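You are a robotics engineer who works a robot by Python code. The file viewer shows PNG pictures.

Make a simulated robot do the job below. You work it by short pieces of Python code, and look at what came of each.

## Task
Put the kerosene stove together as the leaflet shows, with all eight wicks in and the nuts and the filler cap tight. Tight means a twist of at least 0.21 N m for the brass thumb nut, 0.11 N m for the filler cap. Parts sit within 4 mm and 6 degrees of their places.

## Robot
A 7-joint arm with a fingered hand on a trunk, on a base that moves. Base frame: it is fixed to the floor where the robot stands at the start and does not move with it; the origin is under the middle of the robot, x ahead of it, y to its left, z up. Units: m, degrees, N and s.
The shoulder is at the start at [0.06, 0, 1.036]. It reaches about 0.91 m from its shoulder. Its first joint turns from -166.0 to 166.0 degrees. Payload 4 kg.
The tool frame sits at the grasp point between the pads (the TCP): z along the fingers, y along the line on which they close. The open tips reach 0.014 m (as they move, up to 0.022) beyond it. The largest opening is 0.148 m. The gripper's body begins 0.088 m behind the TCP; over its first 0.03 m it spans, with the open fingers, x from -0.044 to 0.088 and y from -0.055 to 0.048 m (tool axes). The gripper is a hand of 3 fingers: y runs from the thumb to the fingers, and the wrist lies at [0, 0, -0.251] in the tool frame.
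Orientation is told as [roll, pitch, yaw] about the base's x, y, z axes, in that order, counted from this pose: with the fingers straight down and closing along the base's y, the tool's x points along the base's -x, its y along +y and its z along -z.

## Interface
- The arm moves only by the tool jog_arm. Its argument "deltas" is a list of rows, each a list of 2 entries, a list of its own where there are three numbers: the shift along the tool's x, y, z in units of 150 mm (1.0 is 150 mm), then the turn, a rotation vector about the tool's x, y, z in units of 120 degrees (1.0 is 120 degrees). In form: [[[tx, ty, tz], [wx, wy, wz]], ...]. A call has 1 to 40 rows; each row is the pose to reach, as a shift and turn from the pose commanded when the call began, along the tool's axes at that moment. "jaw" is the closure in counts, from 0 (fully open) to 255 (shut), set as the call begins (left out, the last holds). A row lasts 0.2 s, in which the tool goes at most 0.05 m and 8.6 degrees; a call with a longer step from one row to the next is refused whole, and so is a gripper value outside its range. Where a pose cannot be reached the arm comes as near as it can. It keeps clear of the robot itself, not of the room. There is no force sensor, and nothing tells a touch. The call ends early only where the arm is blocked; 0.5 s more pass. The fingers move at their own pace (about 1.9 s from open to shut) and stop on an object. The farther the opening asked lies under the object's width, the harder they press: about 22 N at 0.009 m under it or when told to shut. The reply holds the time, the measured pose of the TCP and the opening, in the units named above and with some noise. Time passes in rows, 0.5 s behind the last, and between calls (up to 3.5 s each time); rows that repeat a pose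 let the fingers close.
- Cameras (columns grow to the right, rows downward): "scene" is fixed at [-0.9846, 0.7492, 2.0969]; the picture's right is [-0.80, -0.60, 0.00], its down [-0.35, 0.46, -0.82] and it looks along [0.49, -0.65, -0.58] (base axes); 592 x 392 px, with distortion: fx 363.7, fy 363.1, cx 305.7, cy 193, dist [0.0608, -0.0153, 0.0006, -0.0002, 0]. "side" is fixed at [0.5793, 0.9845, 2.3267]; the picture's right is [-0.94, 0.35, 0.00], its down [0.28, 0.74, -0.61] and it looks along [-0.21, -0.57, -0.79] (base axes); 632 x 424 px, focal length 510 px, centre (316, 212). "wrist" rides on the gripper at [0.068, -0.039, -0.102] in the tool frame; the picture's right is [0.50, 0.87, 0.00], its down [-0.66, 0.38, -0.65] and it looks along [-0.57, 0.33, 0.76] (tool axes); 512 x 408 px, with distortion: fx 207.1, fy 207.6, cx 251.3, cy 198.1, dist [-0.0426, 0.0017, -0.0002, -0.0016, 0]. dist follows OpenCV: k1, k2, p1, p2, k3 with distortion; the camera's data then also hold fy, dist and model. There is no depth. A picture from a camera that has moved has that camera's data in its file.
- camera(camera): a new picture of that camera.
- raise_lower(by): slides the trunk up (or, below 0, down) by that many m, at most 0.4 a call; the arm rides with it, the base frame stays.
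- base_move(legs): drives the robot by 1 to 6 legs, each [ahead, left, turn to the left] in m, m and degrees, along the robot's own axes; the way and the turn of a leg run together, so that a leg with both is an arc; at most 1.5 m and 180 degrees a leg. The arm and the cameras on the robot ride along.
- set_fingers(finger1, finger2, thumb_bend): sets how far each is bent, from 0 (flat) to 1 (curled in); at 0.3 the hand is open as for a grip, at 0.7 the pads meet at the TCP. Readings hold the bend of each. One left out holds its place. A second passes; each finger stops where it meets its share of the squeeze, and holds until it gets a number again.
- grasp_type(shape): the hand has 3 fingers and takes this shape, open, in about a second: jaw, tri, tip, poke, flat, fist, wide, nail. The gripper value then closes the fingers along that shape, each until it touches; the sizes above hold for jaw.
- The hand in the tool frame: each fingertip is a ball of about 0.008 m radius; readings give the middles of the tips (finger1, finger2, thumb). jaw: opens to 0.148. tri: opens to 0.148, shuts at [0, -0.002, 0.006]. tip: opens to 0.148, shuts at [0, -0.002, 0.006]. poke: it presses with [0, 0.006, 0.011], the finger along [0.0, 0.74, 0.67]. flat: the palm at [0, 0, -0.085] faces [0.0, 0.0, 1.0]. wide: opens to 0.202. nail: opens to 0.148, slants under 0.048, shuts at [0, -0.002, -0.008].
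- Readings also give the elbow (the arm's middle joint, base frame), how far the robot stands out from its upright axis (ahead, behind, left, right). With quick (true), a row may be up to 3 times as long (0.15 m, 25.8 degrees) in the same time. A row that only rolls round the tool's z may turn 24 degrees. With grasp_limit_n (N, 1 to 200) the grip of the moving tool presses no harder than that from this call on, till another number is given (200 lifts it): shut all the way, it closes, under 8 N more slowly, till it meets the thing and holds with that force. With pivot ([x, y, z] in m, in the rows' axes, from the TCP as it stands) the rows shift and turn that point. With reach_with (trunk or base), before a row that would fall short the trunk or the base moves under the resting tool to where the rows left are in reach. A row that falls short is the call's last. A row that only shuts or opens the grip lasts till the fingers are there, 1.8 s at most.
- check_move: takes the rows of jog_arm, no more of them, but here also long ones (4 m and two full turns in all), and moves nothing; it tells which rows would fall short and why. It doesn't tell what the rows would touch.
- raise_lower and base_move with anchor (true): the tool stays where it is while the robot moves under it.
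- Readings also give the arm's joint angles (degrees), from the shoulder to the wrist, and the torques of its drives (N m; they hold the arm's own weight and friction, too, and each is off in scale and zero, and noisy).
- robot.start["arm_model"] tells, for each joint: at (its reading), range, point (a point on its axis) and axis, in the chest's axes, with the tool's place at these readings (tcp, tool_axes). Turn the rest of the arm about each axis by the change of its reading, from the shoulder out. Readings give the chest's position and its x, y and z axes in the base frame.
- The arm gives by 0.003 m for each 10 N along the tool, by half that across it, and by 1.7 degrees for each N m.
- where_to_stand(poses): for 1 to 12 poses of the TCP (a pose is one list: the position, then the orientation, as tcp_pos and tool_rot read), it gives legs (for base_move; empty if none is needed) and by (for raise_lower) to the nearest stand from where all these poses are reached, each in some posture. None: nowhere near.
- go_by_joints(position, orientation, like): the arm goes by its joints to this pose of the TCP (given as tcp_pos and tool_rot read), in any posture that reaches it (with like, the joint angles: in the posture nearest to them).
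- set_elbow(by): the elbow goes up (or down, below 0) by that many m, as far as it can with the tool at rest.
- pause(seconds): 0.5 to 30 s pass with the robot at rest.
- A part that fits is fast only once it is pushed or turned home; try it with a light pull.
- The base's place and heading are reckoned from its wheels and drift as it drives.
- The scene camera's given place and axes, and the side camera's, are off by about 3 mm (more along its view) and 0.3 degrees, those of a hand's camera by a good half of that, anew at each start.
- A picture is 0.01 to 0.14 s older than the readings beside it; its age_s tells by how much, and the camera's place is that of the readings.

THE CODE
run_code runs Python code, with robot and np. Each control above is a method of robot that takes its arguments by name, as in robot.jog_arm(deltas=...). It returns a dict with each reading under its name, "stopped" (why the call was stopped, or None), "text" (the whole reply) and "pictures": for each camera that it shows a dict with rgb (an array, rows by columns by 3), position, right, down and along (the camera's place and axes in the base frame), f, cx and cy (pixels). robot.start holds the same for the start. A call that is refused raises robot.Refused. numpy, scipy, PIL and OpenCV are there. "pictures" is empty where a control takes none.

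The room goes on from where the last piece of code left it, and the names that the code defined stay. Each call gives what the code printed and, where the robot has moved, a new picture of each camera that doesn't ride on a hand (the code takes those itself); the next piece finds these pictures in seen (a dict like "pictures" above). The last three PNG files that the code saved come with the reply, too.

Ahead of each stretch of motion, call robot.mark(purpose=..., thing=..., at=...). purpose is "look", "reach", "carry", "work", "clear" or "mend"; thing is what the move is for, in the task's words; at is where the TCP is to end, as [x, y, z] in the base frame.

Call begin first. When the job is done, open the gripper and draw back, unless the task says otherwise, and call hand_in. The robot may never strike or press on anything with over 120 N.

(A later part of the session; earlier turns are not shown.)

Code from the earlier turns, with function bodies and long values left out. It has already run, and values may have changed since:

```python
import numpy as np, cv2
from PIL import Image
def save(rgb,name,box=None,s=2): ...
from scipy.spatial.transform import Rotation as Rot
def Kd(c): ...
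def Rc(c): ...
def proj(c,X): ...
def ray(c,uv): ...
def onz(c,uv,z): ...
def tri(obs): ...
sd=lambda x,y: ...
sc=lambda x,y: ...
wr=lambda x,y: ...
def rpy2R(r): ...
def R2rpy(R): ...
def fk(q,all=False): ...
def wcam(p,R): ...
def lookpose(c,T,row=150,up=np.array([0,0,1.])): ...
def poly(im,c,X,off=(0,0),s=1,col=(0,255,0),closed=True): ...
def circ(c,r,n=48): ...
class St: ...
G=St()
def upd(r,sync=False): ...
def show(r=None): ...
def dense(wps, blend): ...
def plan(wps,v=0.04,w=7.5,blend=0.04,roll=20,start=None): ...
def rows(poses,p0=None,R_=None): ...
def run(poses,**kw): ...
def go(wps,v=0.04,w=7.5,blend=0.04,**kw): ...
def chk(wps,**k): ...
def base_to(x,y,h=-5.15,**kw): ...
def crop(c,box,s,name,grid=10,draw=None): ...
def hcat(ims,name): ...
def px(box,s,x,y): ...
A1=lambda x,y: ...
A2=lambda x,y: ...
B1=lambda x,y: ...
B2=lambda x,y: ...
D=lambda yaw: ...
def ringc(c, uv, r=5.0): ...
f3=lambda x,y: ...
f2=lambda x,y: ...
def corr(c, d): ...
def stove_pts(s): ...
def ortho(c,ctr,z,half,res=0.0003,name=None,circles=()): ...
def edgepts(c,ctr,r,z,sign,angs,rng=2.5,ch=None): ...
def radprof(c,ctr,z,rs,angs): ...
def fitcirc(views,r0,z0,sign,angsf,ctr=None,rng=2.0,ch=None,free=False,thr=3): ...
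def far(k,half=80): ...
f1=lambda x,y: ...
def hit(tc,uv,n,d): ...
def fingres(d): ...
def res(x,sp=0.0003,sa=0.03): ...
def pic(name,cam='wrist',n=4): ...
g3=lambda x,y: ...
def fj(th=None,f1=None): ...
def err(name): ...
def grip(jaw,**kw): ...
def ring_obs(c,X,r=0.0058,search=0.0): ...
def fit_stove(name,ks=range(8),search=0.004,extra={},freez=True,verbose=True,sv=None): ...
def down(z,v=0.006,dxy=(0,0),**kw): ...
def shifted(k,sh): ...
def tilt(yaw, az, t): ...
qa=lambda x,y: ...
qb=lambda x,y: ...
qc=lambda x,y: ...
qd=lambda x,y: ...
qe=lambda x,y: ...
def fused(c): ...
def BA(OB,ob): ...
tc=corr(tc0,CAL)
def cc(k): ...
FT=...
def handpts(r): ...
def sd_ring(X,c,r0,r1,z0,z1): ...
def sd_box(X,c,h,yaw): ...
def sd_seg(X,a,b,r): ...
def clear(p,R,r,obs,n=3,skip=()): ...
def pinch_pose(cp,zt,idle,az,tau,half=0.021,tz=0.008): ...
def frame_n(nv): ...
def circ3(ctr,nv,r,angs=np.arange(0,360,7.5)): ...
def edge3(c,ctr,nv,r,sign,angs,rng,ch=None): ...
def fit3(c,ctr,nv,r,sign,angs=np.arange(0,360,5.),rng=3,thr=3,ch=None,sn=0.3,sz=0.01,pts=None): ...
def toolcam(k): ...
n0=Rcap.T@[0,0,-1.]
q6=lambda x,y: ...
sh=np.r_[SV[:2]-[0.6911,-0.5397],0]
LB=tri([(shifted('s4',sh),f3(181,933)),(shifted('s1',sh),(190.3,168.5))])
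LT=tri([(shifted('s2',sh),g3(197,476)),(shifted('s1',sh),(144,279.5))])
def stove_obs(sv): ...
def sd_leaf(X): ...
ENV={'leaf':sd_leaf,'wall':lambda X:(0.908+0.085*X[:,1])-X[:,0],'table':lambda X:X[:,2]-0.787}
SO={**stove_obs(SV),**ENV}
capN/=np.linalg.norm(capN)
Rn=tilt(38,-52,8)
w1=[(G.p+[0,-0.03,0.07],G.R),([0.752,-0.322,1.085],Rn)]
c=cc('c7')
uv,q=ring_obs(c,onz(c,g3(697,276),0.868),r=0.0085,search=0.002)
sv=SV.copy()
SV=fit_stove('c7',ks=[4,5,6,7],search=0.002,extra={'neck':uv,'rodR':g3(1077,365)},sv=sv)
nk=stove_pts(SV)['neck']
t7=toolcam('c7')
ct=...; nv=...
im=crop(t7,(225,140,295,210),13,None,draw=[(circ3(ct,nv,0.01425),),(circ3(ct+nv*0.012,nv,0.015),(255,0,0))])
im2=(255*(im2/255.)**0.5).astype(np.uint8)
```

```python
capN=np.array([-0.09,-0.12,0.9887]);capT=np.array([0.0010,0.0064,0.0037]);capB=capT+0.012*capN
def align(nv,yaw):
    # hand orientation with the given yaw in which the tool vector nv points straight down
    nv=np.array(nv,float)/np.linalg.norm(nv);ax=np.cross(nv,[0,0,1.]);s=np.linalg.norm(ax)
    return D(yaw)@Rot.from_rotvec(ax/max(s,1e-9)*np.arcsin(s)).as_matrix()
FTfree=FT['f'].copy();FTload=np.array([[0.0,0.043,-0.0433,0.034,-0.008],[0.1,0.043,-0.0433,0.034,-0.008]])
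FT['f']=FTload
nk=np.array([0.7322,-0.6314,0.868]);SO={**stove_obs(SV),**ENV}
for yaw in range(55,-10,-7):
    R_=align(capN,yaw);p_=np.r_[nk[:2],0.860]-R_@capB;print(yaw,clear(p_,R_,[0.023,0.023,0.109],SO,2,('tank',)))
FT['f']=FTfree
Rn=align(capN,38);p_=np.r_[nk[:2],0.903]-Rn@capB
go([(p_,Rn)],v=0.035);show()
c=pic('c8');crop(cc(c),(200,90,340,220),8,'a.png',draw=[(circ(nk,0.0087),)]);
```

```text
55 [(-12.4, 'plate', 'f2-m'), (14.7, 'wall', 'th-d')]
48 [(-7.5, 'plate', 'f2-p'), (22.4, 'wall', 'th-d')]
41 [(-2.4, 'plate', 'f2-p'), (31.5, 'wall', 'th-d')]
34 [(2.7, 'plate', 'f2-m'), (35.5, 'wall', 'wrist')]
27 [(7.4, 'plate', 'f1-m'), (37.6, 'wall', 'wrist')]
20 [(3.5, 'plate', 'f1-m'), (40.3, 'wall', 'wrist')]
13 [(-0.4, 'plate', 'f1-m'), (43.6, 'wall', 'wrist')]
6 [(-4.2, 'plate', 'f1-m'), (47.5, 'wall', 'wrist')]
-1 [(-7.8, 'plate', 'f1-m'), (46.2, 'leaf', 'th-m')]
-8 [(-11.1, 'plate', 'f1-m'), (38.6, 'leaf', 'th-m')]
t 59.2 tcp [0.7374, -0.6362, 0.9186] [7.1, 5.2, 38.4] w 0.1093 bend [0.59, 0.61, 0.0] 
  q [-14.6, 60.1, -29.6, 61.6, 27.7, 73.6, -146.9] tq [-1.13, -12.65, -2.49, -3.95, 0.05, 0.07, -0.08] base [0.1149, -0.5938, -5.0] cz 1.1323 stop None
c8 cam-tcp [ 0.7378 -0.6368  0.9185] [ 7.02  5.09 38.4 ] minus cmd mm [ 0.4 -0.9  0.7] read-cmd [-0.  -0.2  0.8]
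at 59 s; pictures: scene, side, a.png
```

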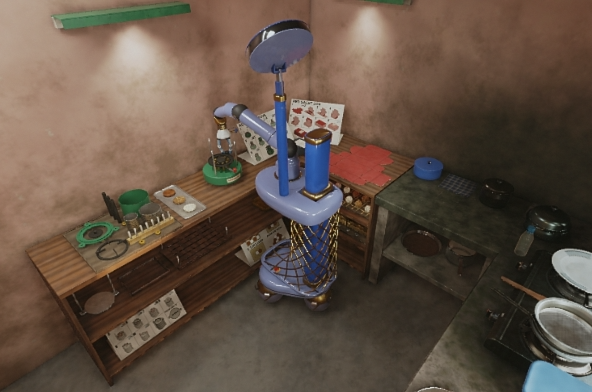

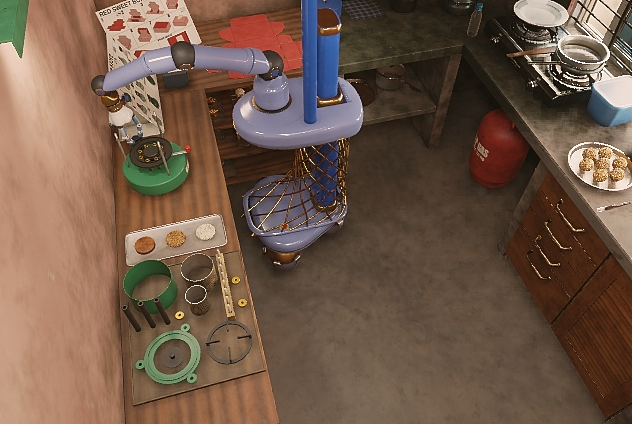

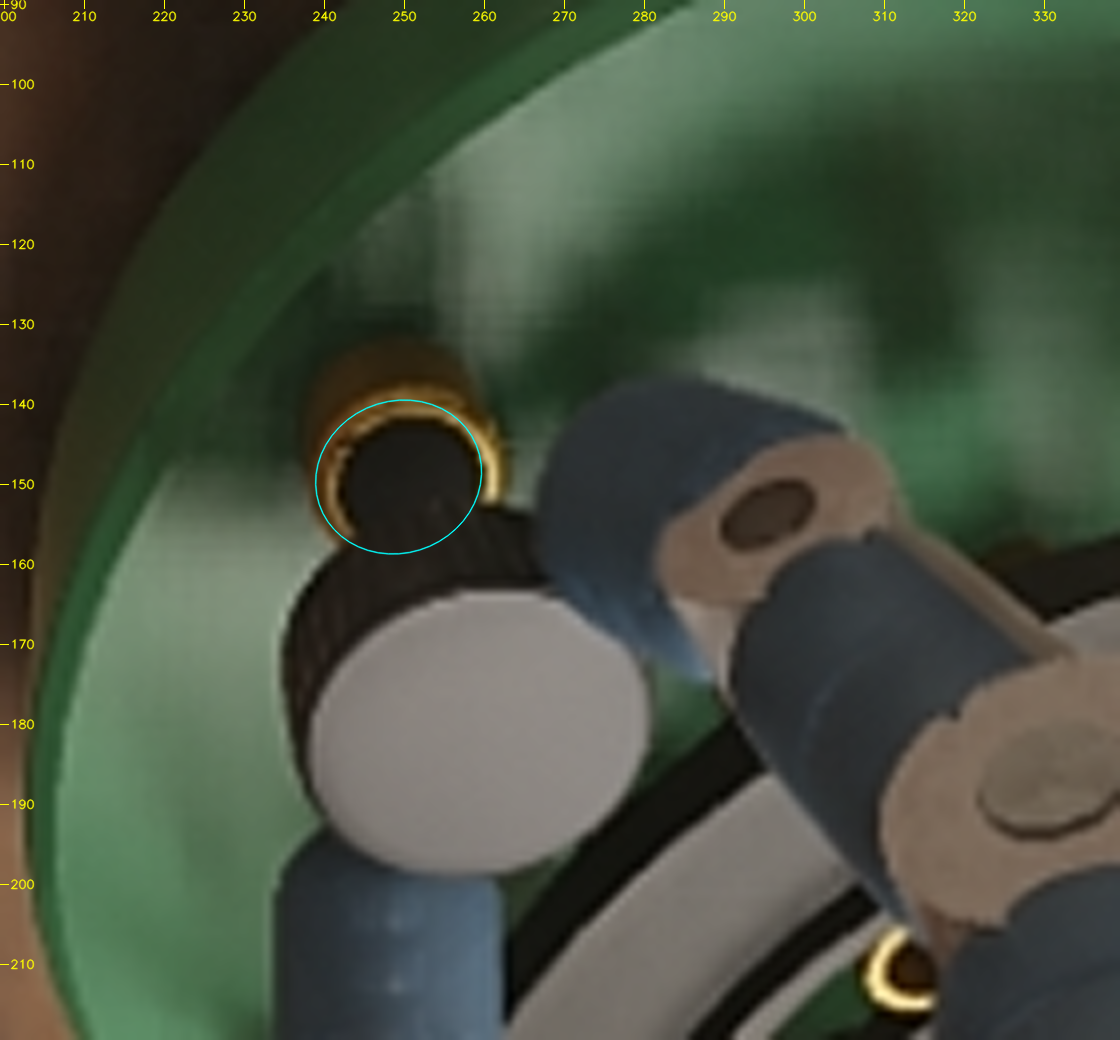

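```python
c=cc('c8');ct,nv,N,rs_=fit3(c,nk+[0,0,0],[0,0,1.],0.0079,1,ch=[1,0.5,-1],angs=np.arange(0,360,6.),rng=3,thr=8,sn=1e-3,sz=1e-4);print(ct,N,rs_)
print(onz(c,(250.9,149.6),0.868),onz(c,(250.5,132.0),0.857))
nk2=onz(c,(250.9,149.5),0.868)
e=err('c8');print(e)
Rn=align(capN,30);pz=lambda z:np.r_[nk2[:2],z]-Rn@capB-e
go([(pz(0.878),Rn),(pz(0.864),Rn)],v=[0.012,0.005],w=4,blend=0);show();print((G.last['tcp_pos']-G.p)*1000,G.last['fingertips'])
c=pic('c9');crop(cc(c),(200,110,340,240),8,'a.png',draw=[(circ(nk2,0.0098),)]);
```

```text
[ 0.7313 -0.63    0.868 ] 41 0.07676280979231065
[ 0.7311 -0.6307  0.868 ] [ 0.7259 -0.64    0.857 ]
[ 0.0002 -0.0006  0.0008]
t 60.8 tcp [0.7359, -0.6353, 0.8784] [6.8, 4.9, 30.6] w 0.1092 bend [0.59, 0.61, 0.0] 
  q [-14.6, 62.6, -29.0, 64.1, 30.2, 68.5, -140.9] tq [0.47, -11.88, -2.49, -2.93, -0.18, 0.0, -0.08] base [0.1149, -0.5938, -5.0] cz 1.1324 stop None
[0.4732 0.1378 0.361 ] [[0.0212, 0.0085, 0.013], [-0.0187, 0.0093, 0.0113], [0.0005, -0.1107, -0.0142]]
c9 cam-tcp [ 0.7352 -0.6345  0.8777] [ 6.78  4.94 30.43] minus cmd mm [-0.2  0.9 -0.4] read-cmd [0.5 0.1 0.4]
at 61 s; pictures: scene, side, a.png
```

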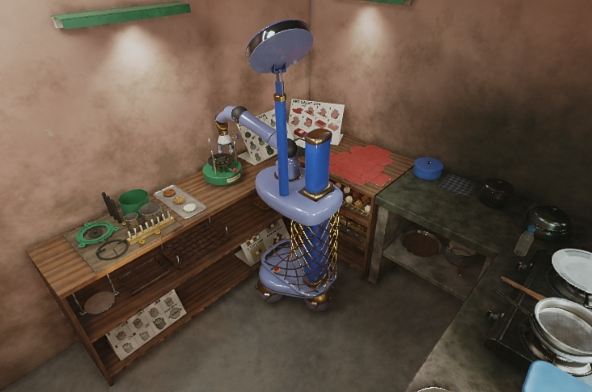

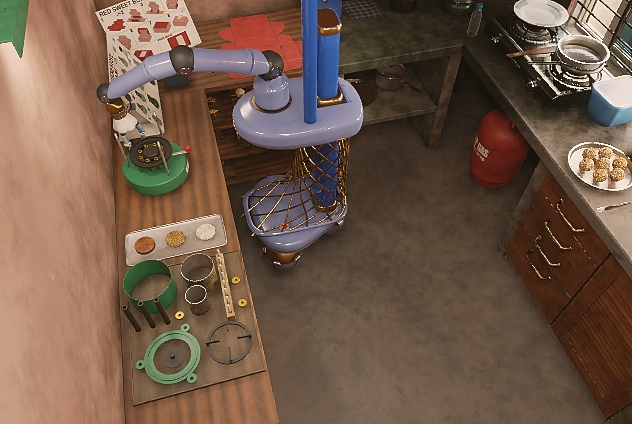

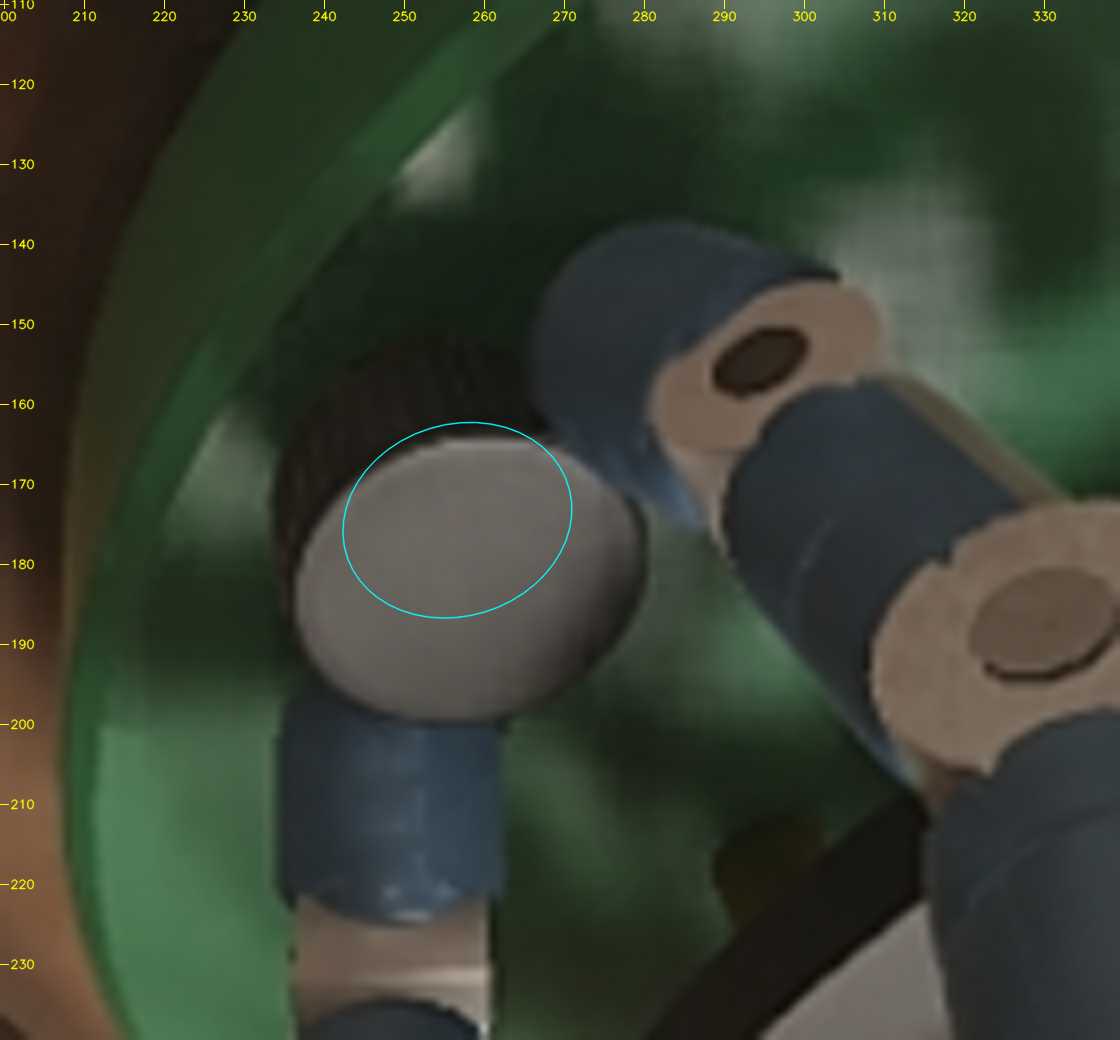

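```python
c=cc('c9')
for r_ in (0.0139,0.01425):
    ct,nv,N,rs_=fit3(c,nk2+[0,0,0.007],[0,0,1.],r_,-1,rng=2.5,thr=4);print(ct,(ct-nk2)*1000,np.degrees(nv[:2]),N,rs_)
c8_=cc('c8');ct8,nv8,N,rs_=fit3(c8_,nk2+[0,0,0.047],[0,0,1.],0.0139,-1,rng=2.5,thr=4);print(ct8,np.degrees(nv8[:2]))
im2=crop(c,(220,135,300,215),12,None,draw=[(circ3(ct,nv,0.01425),)]);Image.fromarray((255*(im2/255.)**0.5).astype(np.uint8)).save('a.png')
```

```text
[ 0.7318 -0.631   0.8769] [ 0.7033 -0.2595  8.8804] [-0.8889  1.2306] 72 0.0704098463015241
[ 0.7323 -0.6291  0.8742] [1.2461 1.7071 6.1828] [-0.8069  1.2343] 72 0.07137340938221867
[ 0.7323 -0.6327  0.9169] [ 1.1842 -1.0089]
at 61 s; pictures: a.png
```

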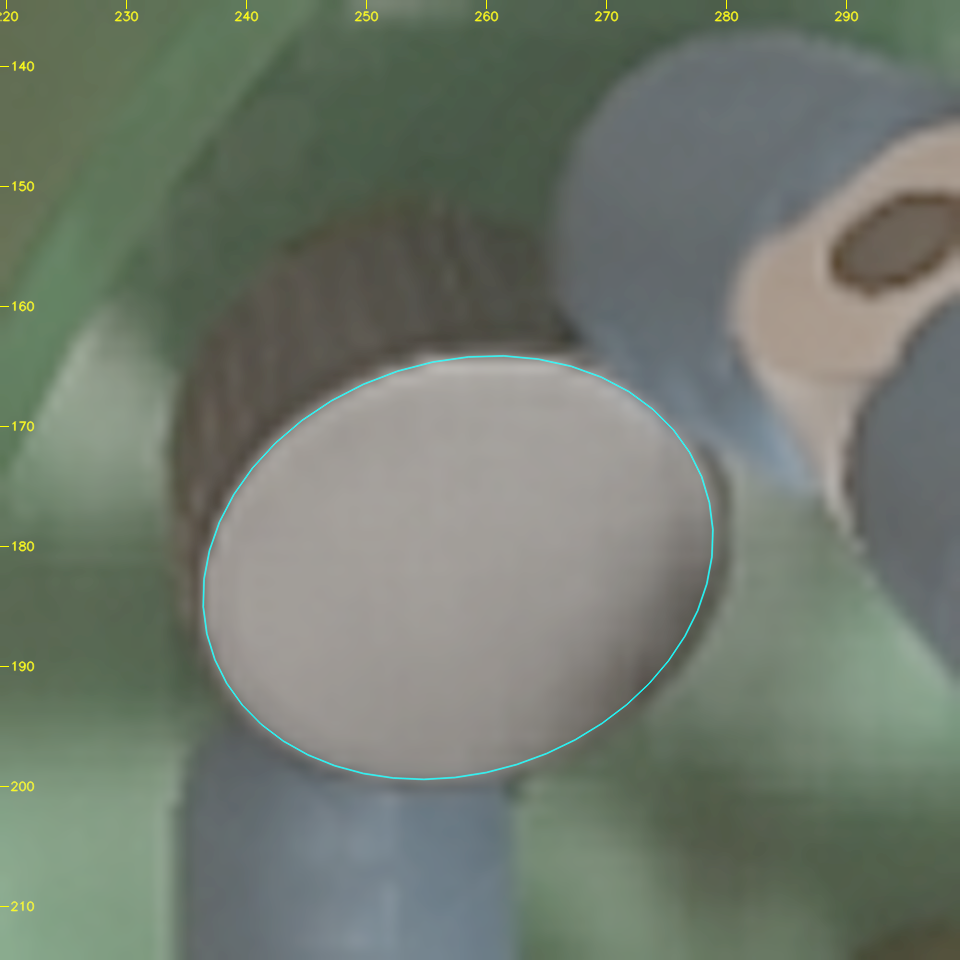

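```python
robot.mark(purpose='work',thing='filler cap',at=[0.736,-0.636,0.876])
down(G.p[2]-0.0025,v=0.003)
def about(ctr,deg,dz=0,step=5,p=None,R=None):
    p=G.p if p is None else p;R=G.R if R is None else R
    n=max(1,int(np.ceil(abs(deg)/step)));out=[]
    for i in range(1,n+1):
        Q=Rot.from_euler('z',deg*i/n,degrees=True).as_matrix();c=np.r_[ctr[:2],0]
        out.append((c+Q@(p-c)+[0,0,dz*i/n],Q@R))
    return out
c=pic('c10');i1=crop(cc(c),(220,135,300,215),9,None)
axc=(G.p+G.R@(capT+0.007*capN))
run(about(axc,-15,0));show();print((G.last['tcp_pos']-G.p)*1000,G.last['fingertips'])
c=pic('c11');i2=crop(cc(c),(220,135,300,215),9,None);hcat([(255*(i/255.)**0.5).astype(np.uint8) for i in (i1,i2)],'a.png')
crop(cc(c),(200,110,420,330),5,'b.png')
for k in ('c10','c11'):
    ct,nv,N,rs_=fit3(cc(k),nk2+[0,0,0.007],[0,0,1.],0.014,-1,rng=2.5,thr=4);print(ct,(ct-nk2)*1000,np.degrees(nv[:2]),N,rs_)
```

```text
cmd [ 0.7354 -0.6354  0.8755] read-cmd mm [-0.7  1.4  1.6] rot [6.8, 4.8, 30.4] w 0.1086 tq [0.84, -10.91, -2.81, -2.78, -0.37, 0.02, -0.09]
c10 cam-tcp [ 0.7366 -0.6349  0.877 ] [ 6.82  4.86 30.32] minus cmd mm [1.2 0.5 1.4] read-cmd [-0.7  1.4  1.6]
t 62.5 tcp [0.7345, -0.6354, 0.8773] [7.1, 4.8, 15.5] w 0.1059 bend [0.6, 0.61, 0.0] 
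  q [-15.2, 62.4, -31.5, 66.4, 35.1, 67.7, -129.8] tq [-0.26, -11.35, -2.96, -2.96, 0.0, -0.11, -0.05] base [0.1149, -0.5939, -5.0] cz 1.1325 stop None
[0.5821 1.0285 1.761 ] [[0.0218, 0.0044, 0.0132], [-0.0181, 0.012, 0.0113], [0.0005, -0.1107, -0.0142]]
c11 cam-tcp [ 0.7352 -0.6364  0.8768] [ 6.93  4.78 15.54] minus cmd mm [ 1.2 -0.   1.3] read-cmd [0.6 1.  1.8]
[ 0.7319 -0.6303  0.8769] [0.8618 0.4602 8.9299] [-1.3322  1.9719] 72 0.07373278148696712
[ 0.7323 -0.6311  0.8778] [ 1.233 -0.306  9.838] [-0.4455  1.826 ] 72 0.07467564523027694
at 62 s; pictures: scene, side, a.png, b.png
```

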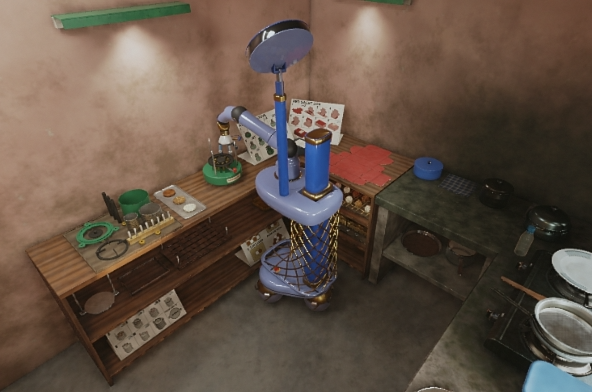

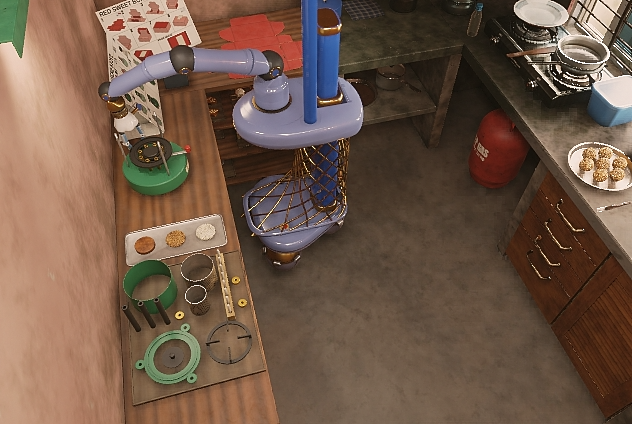

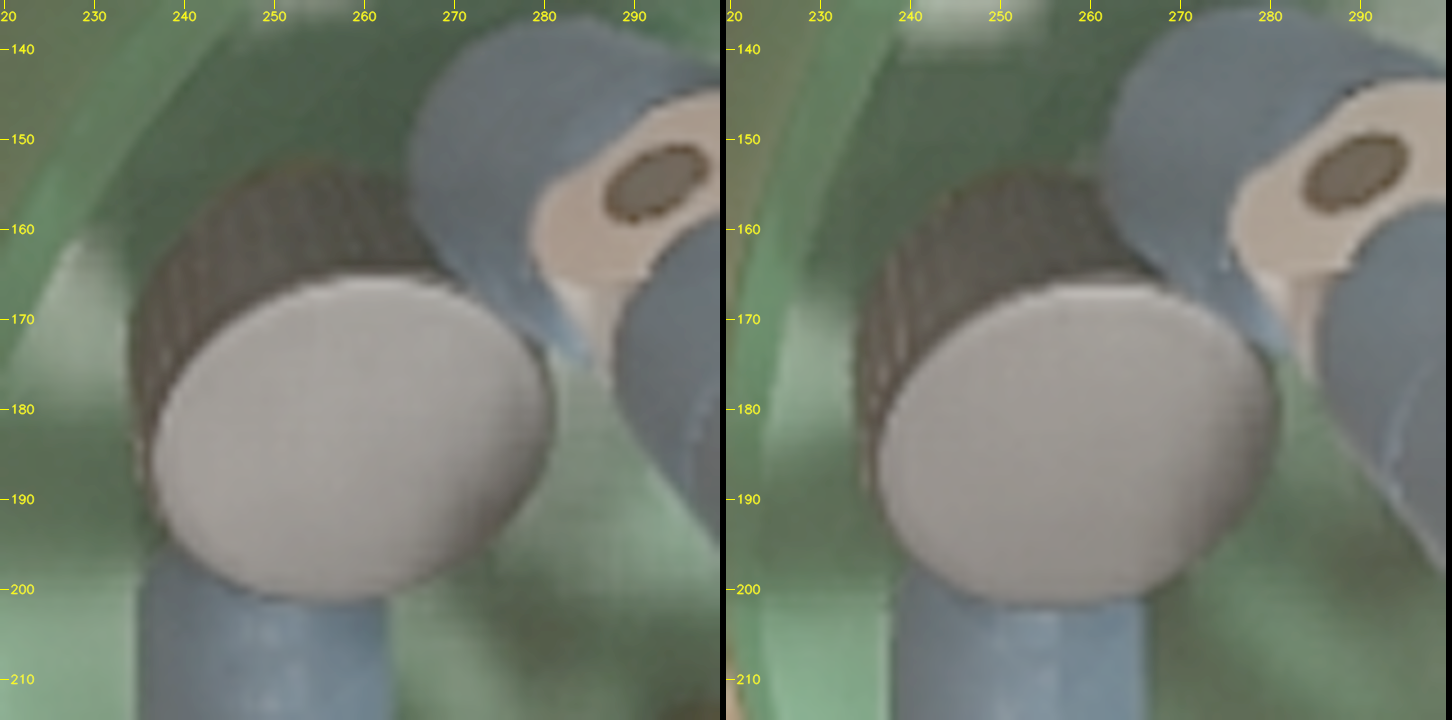

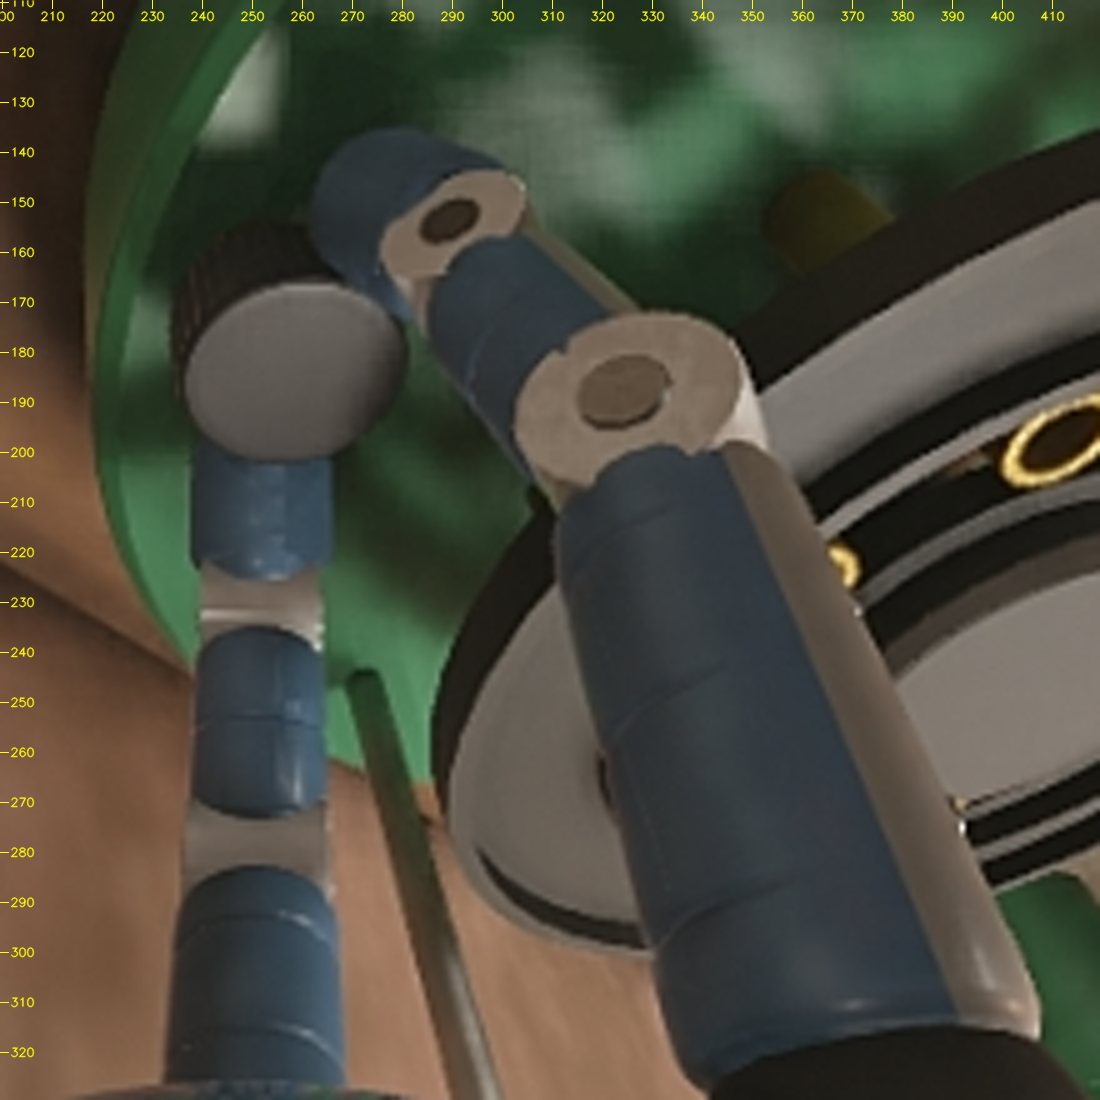

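```python
n1=np.array([.5,-.866,0]);e1=np.array([.866,.5,0])
def f1links(name,mid,dis,tip):
    lat=np.array(tip)@n1;c=G.pics[name];p_,R_=c['tool'];p_=(p_+c['read']['tcp_pos'])/2
    J=[hit(tc,mid,n1,0.0105+lat*0.5)-n1*0.0105,hit(tc,dis,n1,0.0088+lat*0.8)-n1*0.0088,np.array(tip)]
    K=e1*0.035+[0,0,-0.0976];print('lat',lat,'r,z',[(round(j@e1,4),round(j[2],4)) for j in J],'len',np.linalg.norm(J[0]-K),np.linalg.norm(J[1]-J[0]),np.linalg.norm(J[2]-J[1]))
    X=np.array([a+(b-a)*t for a,b in[(K,J[0]),(J[0],J[1])] for t in np.linspace(0,1,12)])@R_.T+p_
    print('axis distance to plate mm',(SO['plate'](X)*1000).min().round(1),X[SO['plate'](X).argmin()])
f1links('c11',(324.5,187.7),(289.7,153.7),[0.0218,0.0044,0.0132])
f1links('c9',(329.5,188),(294.5,154.7),[0.0212,0.0085,0.013])
c=cc('c11');crop(c,(270,130,450,310),6,'a.png',draw=[(circ([SV[0],SV[1],0.9155],0.0805,120),),(circ([SV[0],SV[1],0.905],0.0805,120),(255,0,0))]);
```

```text
lat 0.0070896 r,z [(np.float64(0.0397), np.float64(-0.0459)), (np.float64(0.0311), np.float64(-0.0136)), (np.float64(0.0211), np.float64(0.0132))] len 0.052081729333022894 0.03343265740096656 0.02865812619028571
axis distance to plate mm 15.9 [ 0.7025 -0.6342  0.9154]
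lat 0.0032389999999999997 r,z [(np.float64(0.0413), np.float64(-0.0449)), (np.float64(0.0328), np.float64(-0.0113)), (np.float64(0.0226), np.float64(0.013))] len 0.053081702148866705 0.03467178875901656 0.02636727088437703
axis distance to plate mm 20.4 [ 0.7035 -0.6386  0.9028]
at 62 s; pictures: a.png
```

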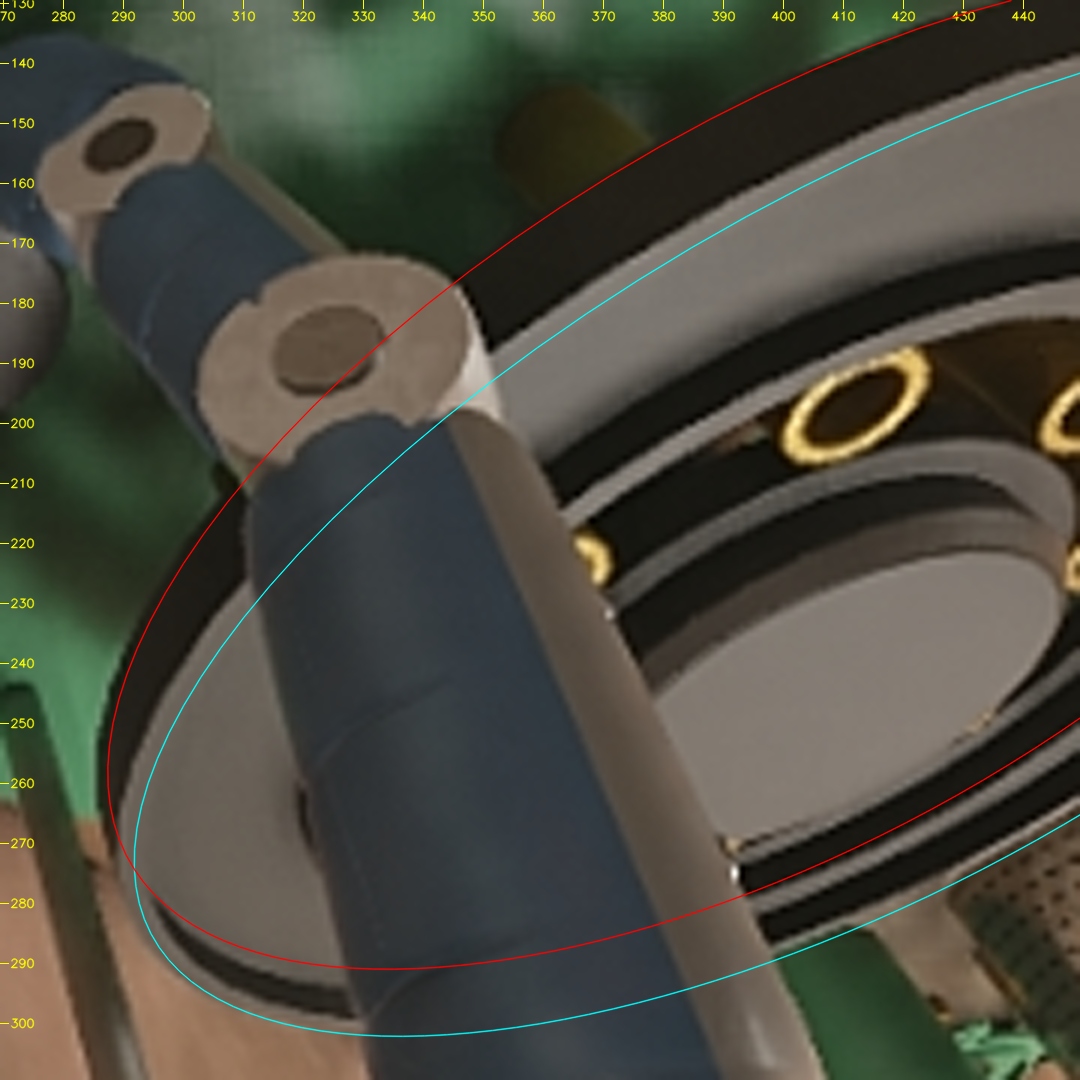

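```python
CA=np.array([0.7315,-0.6307]);SO['plate']=lambda X:sd_ring(X,SV[:2],0,0.0822,0.904,0.9155)
for tau,azs in ((16,(-44,-47,-50,-85,-90)),(18,(-44,-47,-50,-85,-90)),(24,(-85,-90,-94,-98))):
    for az in azs:
        p_,R_=pinch_pose(CA,0.8715,'th',az,tau,0.0225,0.006);print(tau,az,clear(p_,R_,[0.031,0.031,0.109],SO,3,('tank',)))
r=upd(robot.set_fingers(finger1=0.575,finger2=0.575));print(r['fingertips'])
def arc(a0,t0,a1,t1,z0,z1,n,half=0.0225,tz=0.006,e=np.zeros(3)):
    out=[]
    for i in range(1,n+1):
        s=i/n;p_,R_=pinch_pose(CA,z0+(z1-z0)*s,'th',a0+(a1-a0)*s,t0+(t1-t0)*s,half,tz);out.append((p_-e,R_))
    return out
c=pic('c12');ct,nv,N,rs_=fit3(cc(c),np.r_[CA,0.8765],[0,0,1.],0.014,-1,rng=2.5,thr=4);print(ct,np.degrees(nv[:2]),N,rs_)
crop(cc(c),(210,120,330,230),8,'a.png');
```

```text
16 -44 [(0.3, 'plate', 'f2-m'), (12.0, 'wall', 'wrist'), (25.9, 'leaf', 'cam')]
16 -47 [(2.5, 'plate', 'f2-m'), (15.0, 'wall', 'wrist'), (23.9, 'leaf', 'cam')]
16 -50 [(4.7, 'plate', 'f2-m'), (18.2, 'wall', 'wrist'), (22.9, 'leaf', 'cam')]
16 -85 [(1.3, 'plate', 'f1-m'), (37.9, 'rodR', 'f1-p'), (42.7, 'table', 'th-d')]
16 -90 [(-2.3, 'plate', 'f1-m'), (36.5, 'rodR', 'f1-p'), (41.3, 'leaf', 'th-p')]
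18 -44 [(1.4, 'plate', 'f2-m'), (4.9, 'wall', 'wrist'), (25.0, 'leaf', 'cam')]
18 -47 [(3.6, 'plate', 'f2-m'), (8.2, 'wall', 'wrist'), (22.4, 'leaf', 'cam')]
18 -50 [(5.8, 'plate', 'f2-m'), (11.8, 'wall', 'wrist'), (20.7, 'leaf', 'cam')]
18 -85 [(2.4, 'plate', 'f1-m'), (38.6, 'table', 'th-d'), (38.7, 'rodR', 'f1-p')]
18 -90 [(-1.3, 'plate', 'f1-m'), (37.0, 'rodR', 'f1-p'), (38.6, 'table', 'th-d')]
24 -85 [(5.6, 'plate', 'f1-m'), (21.5, 'leaf', 'wrist'), (26.7, 'table', 'th-d')]
24 -90 [(2.0, 'plate', 'f1-m'), (25.5, 'leaf', 'wrist'), (26.7, 'table', 'th-d')]
24 -94 [(-0.9, 'plate', 'f1-m'), (26.7, 'table', 'th-d'), (29.4, 'leaf', 'wrist')]
24 -98 [(-3.8, 'plate', 'f1-m'), (26.7, 'table', 'th-d'), (33.5, 'leaf', 'wrist')]
[[0.0333, 0.0173, 0.0102], [-0.0279, 0.0163, 0.0066], [0.0005, -0.1107, -0.0142]]
c12 cam-tcp [ 0.7336 -0.6368  0.8755] [ 6.96  4.84 15.55] minus cmd mm [-0.3 -0.4 -0. ] read-cmd [ 1.1 -0.8  0.2]
[ 0.7317 -0.632   0.8779] [-2.5163  1.8886] 70 0.10702325712849509
at 64 s; pictures: scene, side, a.png
```

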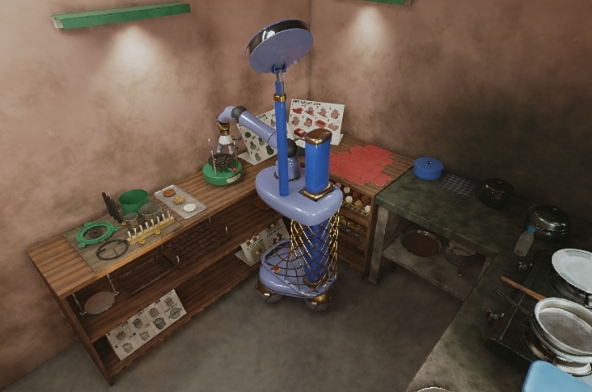

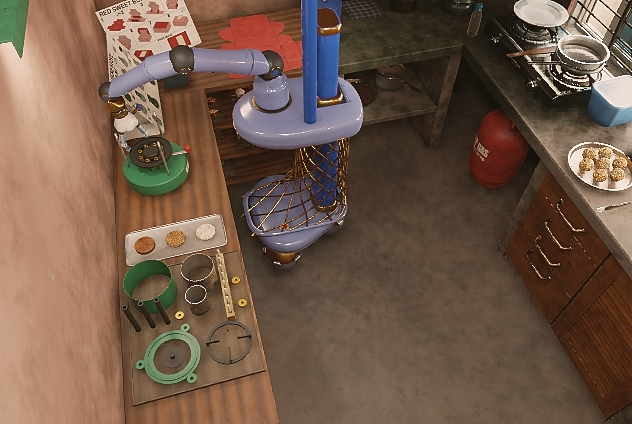

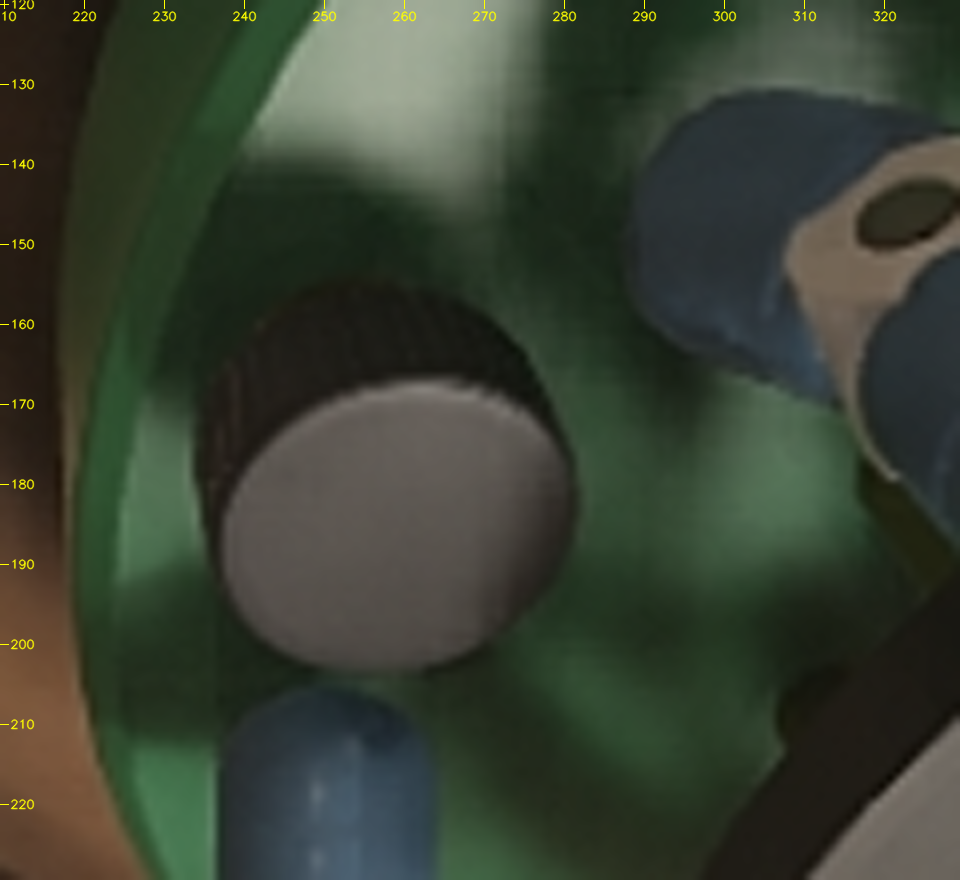

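```python
def capfit(name,z=0.8765):
    ct,nv,N,rs_=fit3(cc(name),np.r_[CA,z],[0,0,1.],0.014,-1,rng=2.5,thr=4);print('cap',ct,np.degrees(nv[:2]).round(1),round(rs_,2));return ct
def lat(r=None):
    f=np.array((r or G.last)['fingertips']);a=f[0]@n1;b=f[1]@np.array([-.5,-.866,0]);d=f[0]-f[1]
    return 'tips %s %s lat %.1f %.1f chord %.1f deg gap %.1f'%(f[0],f[1],a*1e3,b*1e3,np.degrees(np.arctan2(d[1],d[0])),np.linalg.norm(d)*1e3)
p1_,R1_=pinch_pose(CA,0.872,'th',-68,14,0.0225,0.006);p2_,R2_=pinch_pose(CA,0.872,'th',-48,17,0.0225,0.006)
go([(p1_,R1_),(p2_,R2_)],w=6,blend=0.003);print(lat())
c=pic('c13');capfit('c13');i1=crop(cc(c),(215,125,325,235),6,None)
r=upd(robot.set_fingers(finger1=0.66,finger2=0.66));print(lat(),(r['tcp_pos']-G.p)*1000,r['joint torques'])
c=pic('c14');capfit('c14');hcat([i1,crop(cc(c),(215,125,325,235),6,None)],'a.png')
```

```text
tips [0.0314 0.0238 0.0058] [-0.0279  0.0163  0.0066] lat -4.9 -0.2 chord 7.2 deg gap 59.8
c13 cam-tcp [ 0.7406 -0.6413  0.8746] [16.94 -0.14 42.06] minus cmd mm [-0.4 -0.1  0.7] read-cmd [ 0.3 -1.  -0. ]
cap [ 0.7318 -0.6332  0.8779] [-1.5  1.9] 0.11
tips [0.0225 0.012  0.0078] [-0.0194  0.0103  0.0081] lat 0.9 0.8 chord 2.3 deg gap 41.9 [0.0135 0.8358 0.9603] [1.65, -13.53, -2.78, -4.18, -0.3, -0.24, -0.09]
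c14 cam-tcp [ 0.74   -0.6403  0.8756] [17.12 -0.2  42.09] minus cmd mm [-1.   1.   1.7] read-cmd [0.  0.8 1. ]
cap [ 0.7316 -0.6316  0.8775] [-1.2  1.1] 0.1
at 67 s; pictures: scene, side, a.png
```

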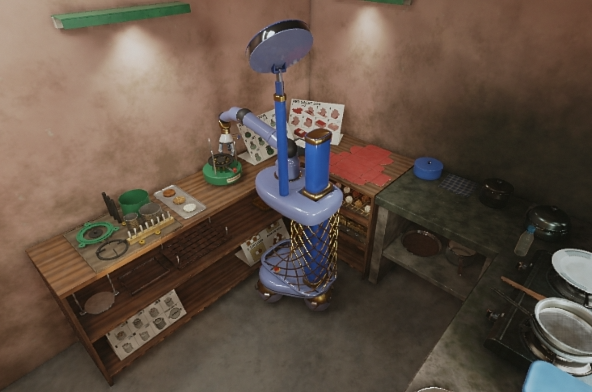

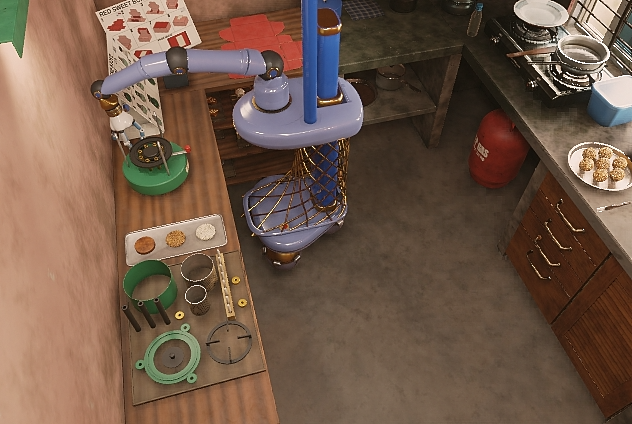

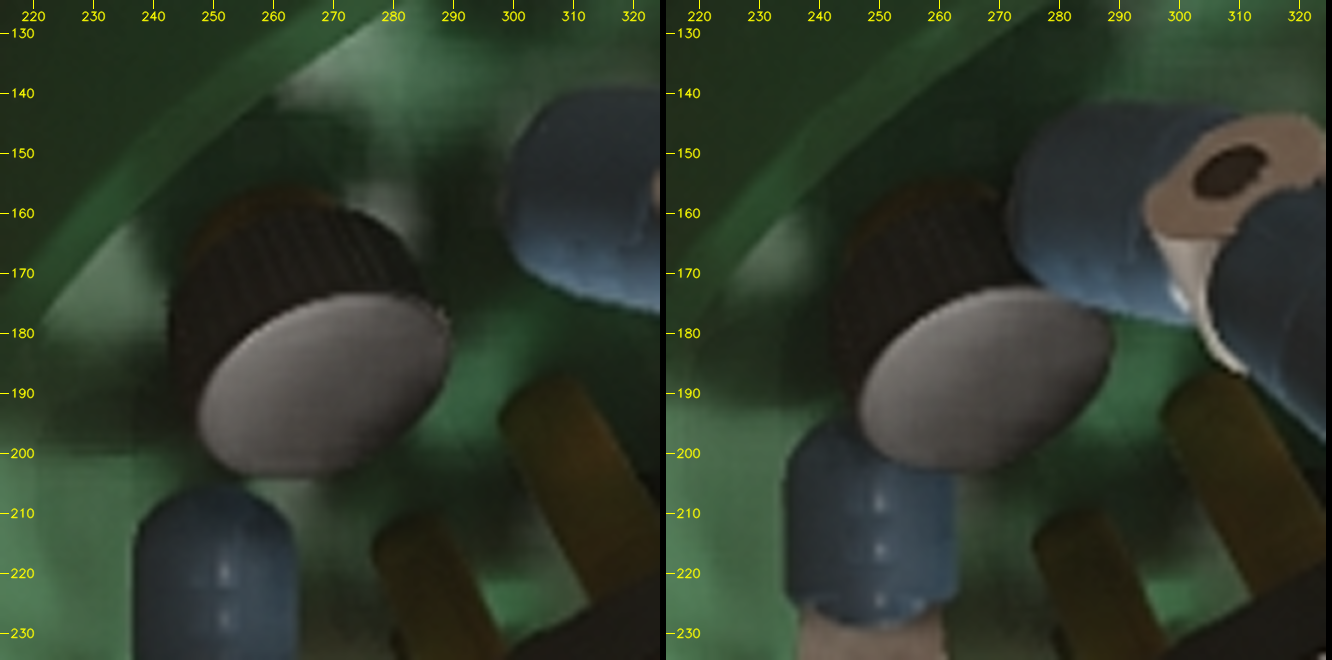

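```python
CA=np.array([0.7316,-0.6313])
run(arc(-48,17,-90,22,0.872,0.872,6));print(lat(),(G.last['tcp_pos']-G.p)*1000,G.last['joint torques'])
c=pic('c15');capfit('c15');im=crop(cc(c),(215,125,325,235),8,None);Image.fromarray((255*(im/255.)**0.6).astype(np.uint8)).save('a.png')
```

```text
tips [0.021  0.0097 0.01  ] [-0.0196  0.0107  0.0076] lat 2.1 0.5 chord -1.4 deg gap 40.7 [0.5    0.4925 0.5033] [0.58, -12.27, -2.78, -3.37, -0.03, -0.18, -0.03]
c15 cam-tcp [ 0.7317 -0.6448  0.8732] [22.17 -0.16 -0.23] minus cmd mm [0.1 0.8 0.5] read-cmd [0.5 0.5 0.5]
cap [ 0.7313 -0.6319  0.8764] [-0.6  1.6] 0.1
at 68 s; pictures: scene, side, a.png
```

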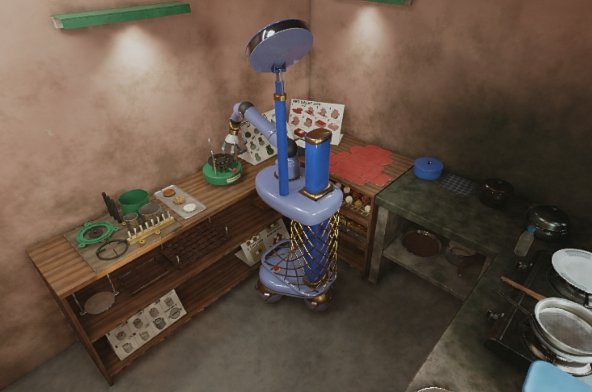

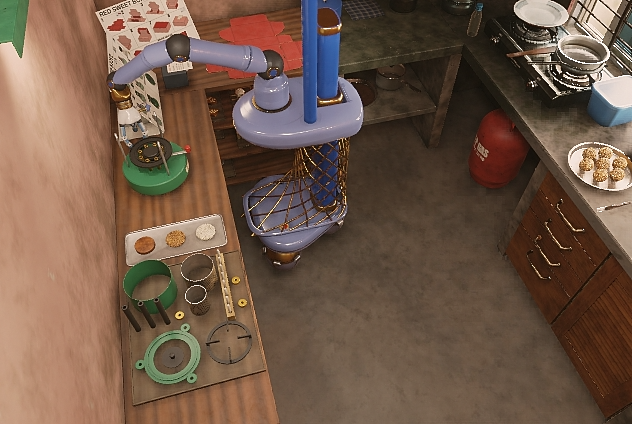

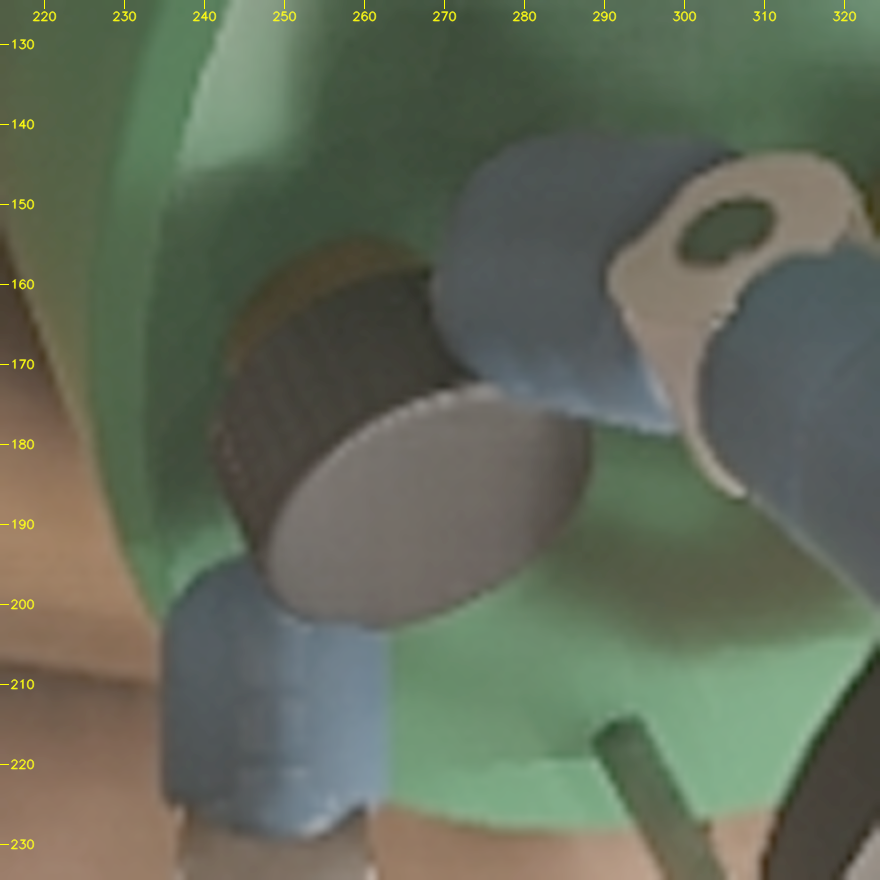

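```python
STK=[]
def stroke(name,sq=0.66,z=0.872,a0=-47,a1=-90):
    r=upd(robot.set_fingers(finger1=0.58,finger2=0.58));o=lat()
    run(arc(a1,22,a0,17,z,z,6))
    r=upd(robot.set_fingers(finger1=sq,finger2=sq));print('open',o,'\nshut',lat())
    run(arc(a0,17,a1,22,z,z,6));print('end ',lat(),((G.last['tcp_pos']-G.p)*1000).round(1),G.last['joint torques'])
    c=pic(name,n=8);capfit(name);STK.append(name)
def capimgs(names):
    hcat([(255*(crop(cc(k),(232,145,297,210),7,None)/255.)**0.6).astype(np.uint8) for k in names],'a.png')
stroke('c16');stroke('c17');capimgs(['c15','c16','c17'])
```

```text
open tips [0.0285 0.016  0.0075] [-0.0278  0.0155  0.0055] lat 0.4 0.5 chord 0.5 deg gap 56.3 
shut tips [0.0203 0.0112 0.0087] [-0.0196  0.0107  0.0092] lat 0.5 0.5 chord 0.7 deg gap 39.9
end  tips [0.0205 0.0079 0.0091] [-0.0201  0.011   0.0086] lat 3.4 0.5 chord -4.4 deg gap 40.7 [0.3 0.8 0.3] [-0.58, -12.34, -1.76, -3.52, 0.4, -0.08, -0.04]
c16 cam-tcp [ 0.7307 -0.6456  0.8729] [22.08  0.09 -0.31] minus cmd mm [-0.9  0.   0.2] read-cmd [0.3 0.8 0.3]
cap [ 0.7301 -0.6324  0.8765] [-0.4  2.2] 0.1
open tips [0.0274 0.0159 0.0062] [-0.0267  0.0162  0.0063] lat -0.1 -0.7 chord -0.3 deg gap 54.1 
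shut tips [0.0206 0.0099 0.0089] [-0.02    0.01    0.0093] lat 1.7 1.3 chord -0.1 deg gap 40.6
end  tips [0.0202 0.0069 0.0081] [-0.02    0.01    0.0093] lat 4.1 1.3 chord -4.4 deg gap 40.3 [-0.3  0.6  1.3] [-1.21, -12.22, -2.2, -3.98, 0.58, 0.06, -0.06]
c17 cam-tcp [ 0.732  -0.6444  0.8735] [22.05 -0.27 -0.18] minus cmd mm [0.4 1.2 0.8] read-cmd [-0.3  0.6  1.3]
cap [ 0.7315 -0.6306  0.8755] [-0.   1.2] 0.16
at 79 s; pictures: scene, side, a.png
```

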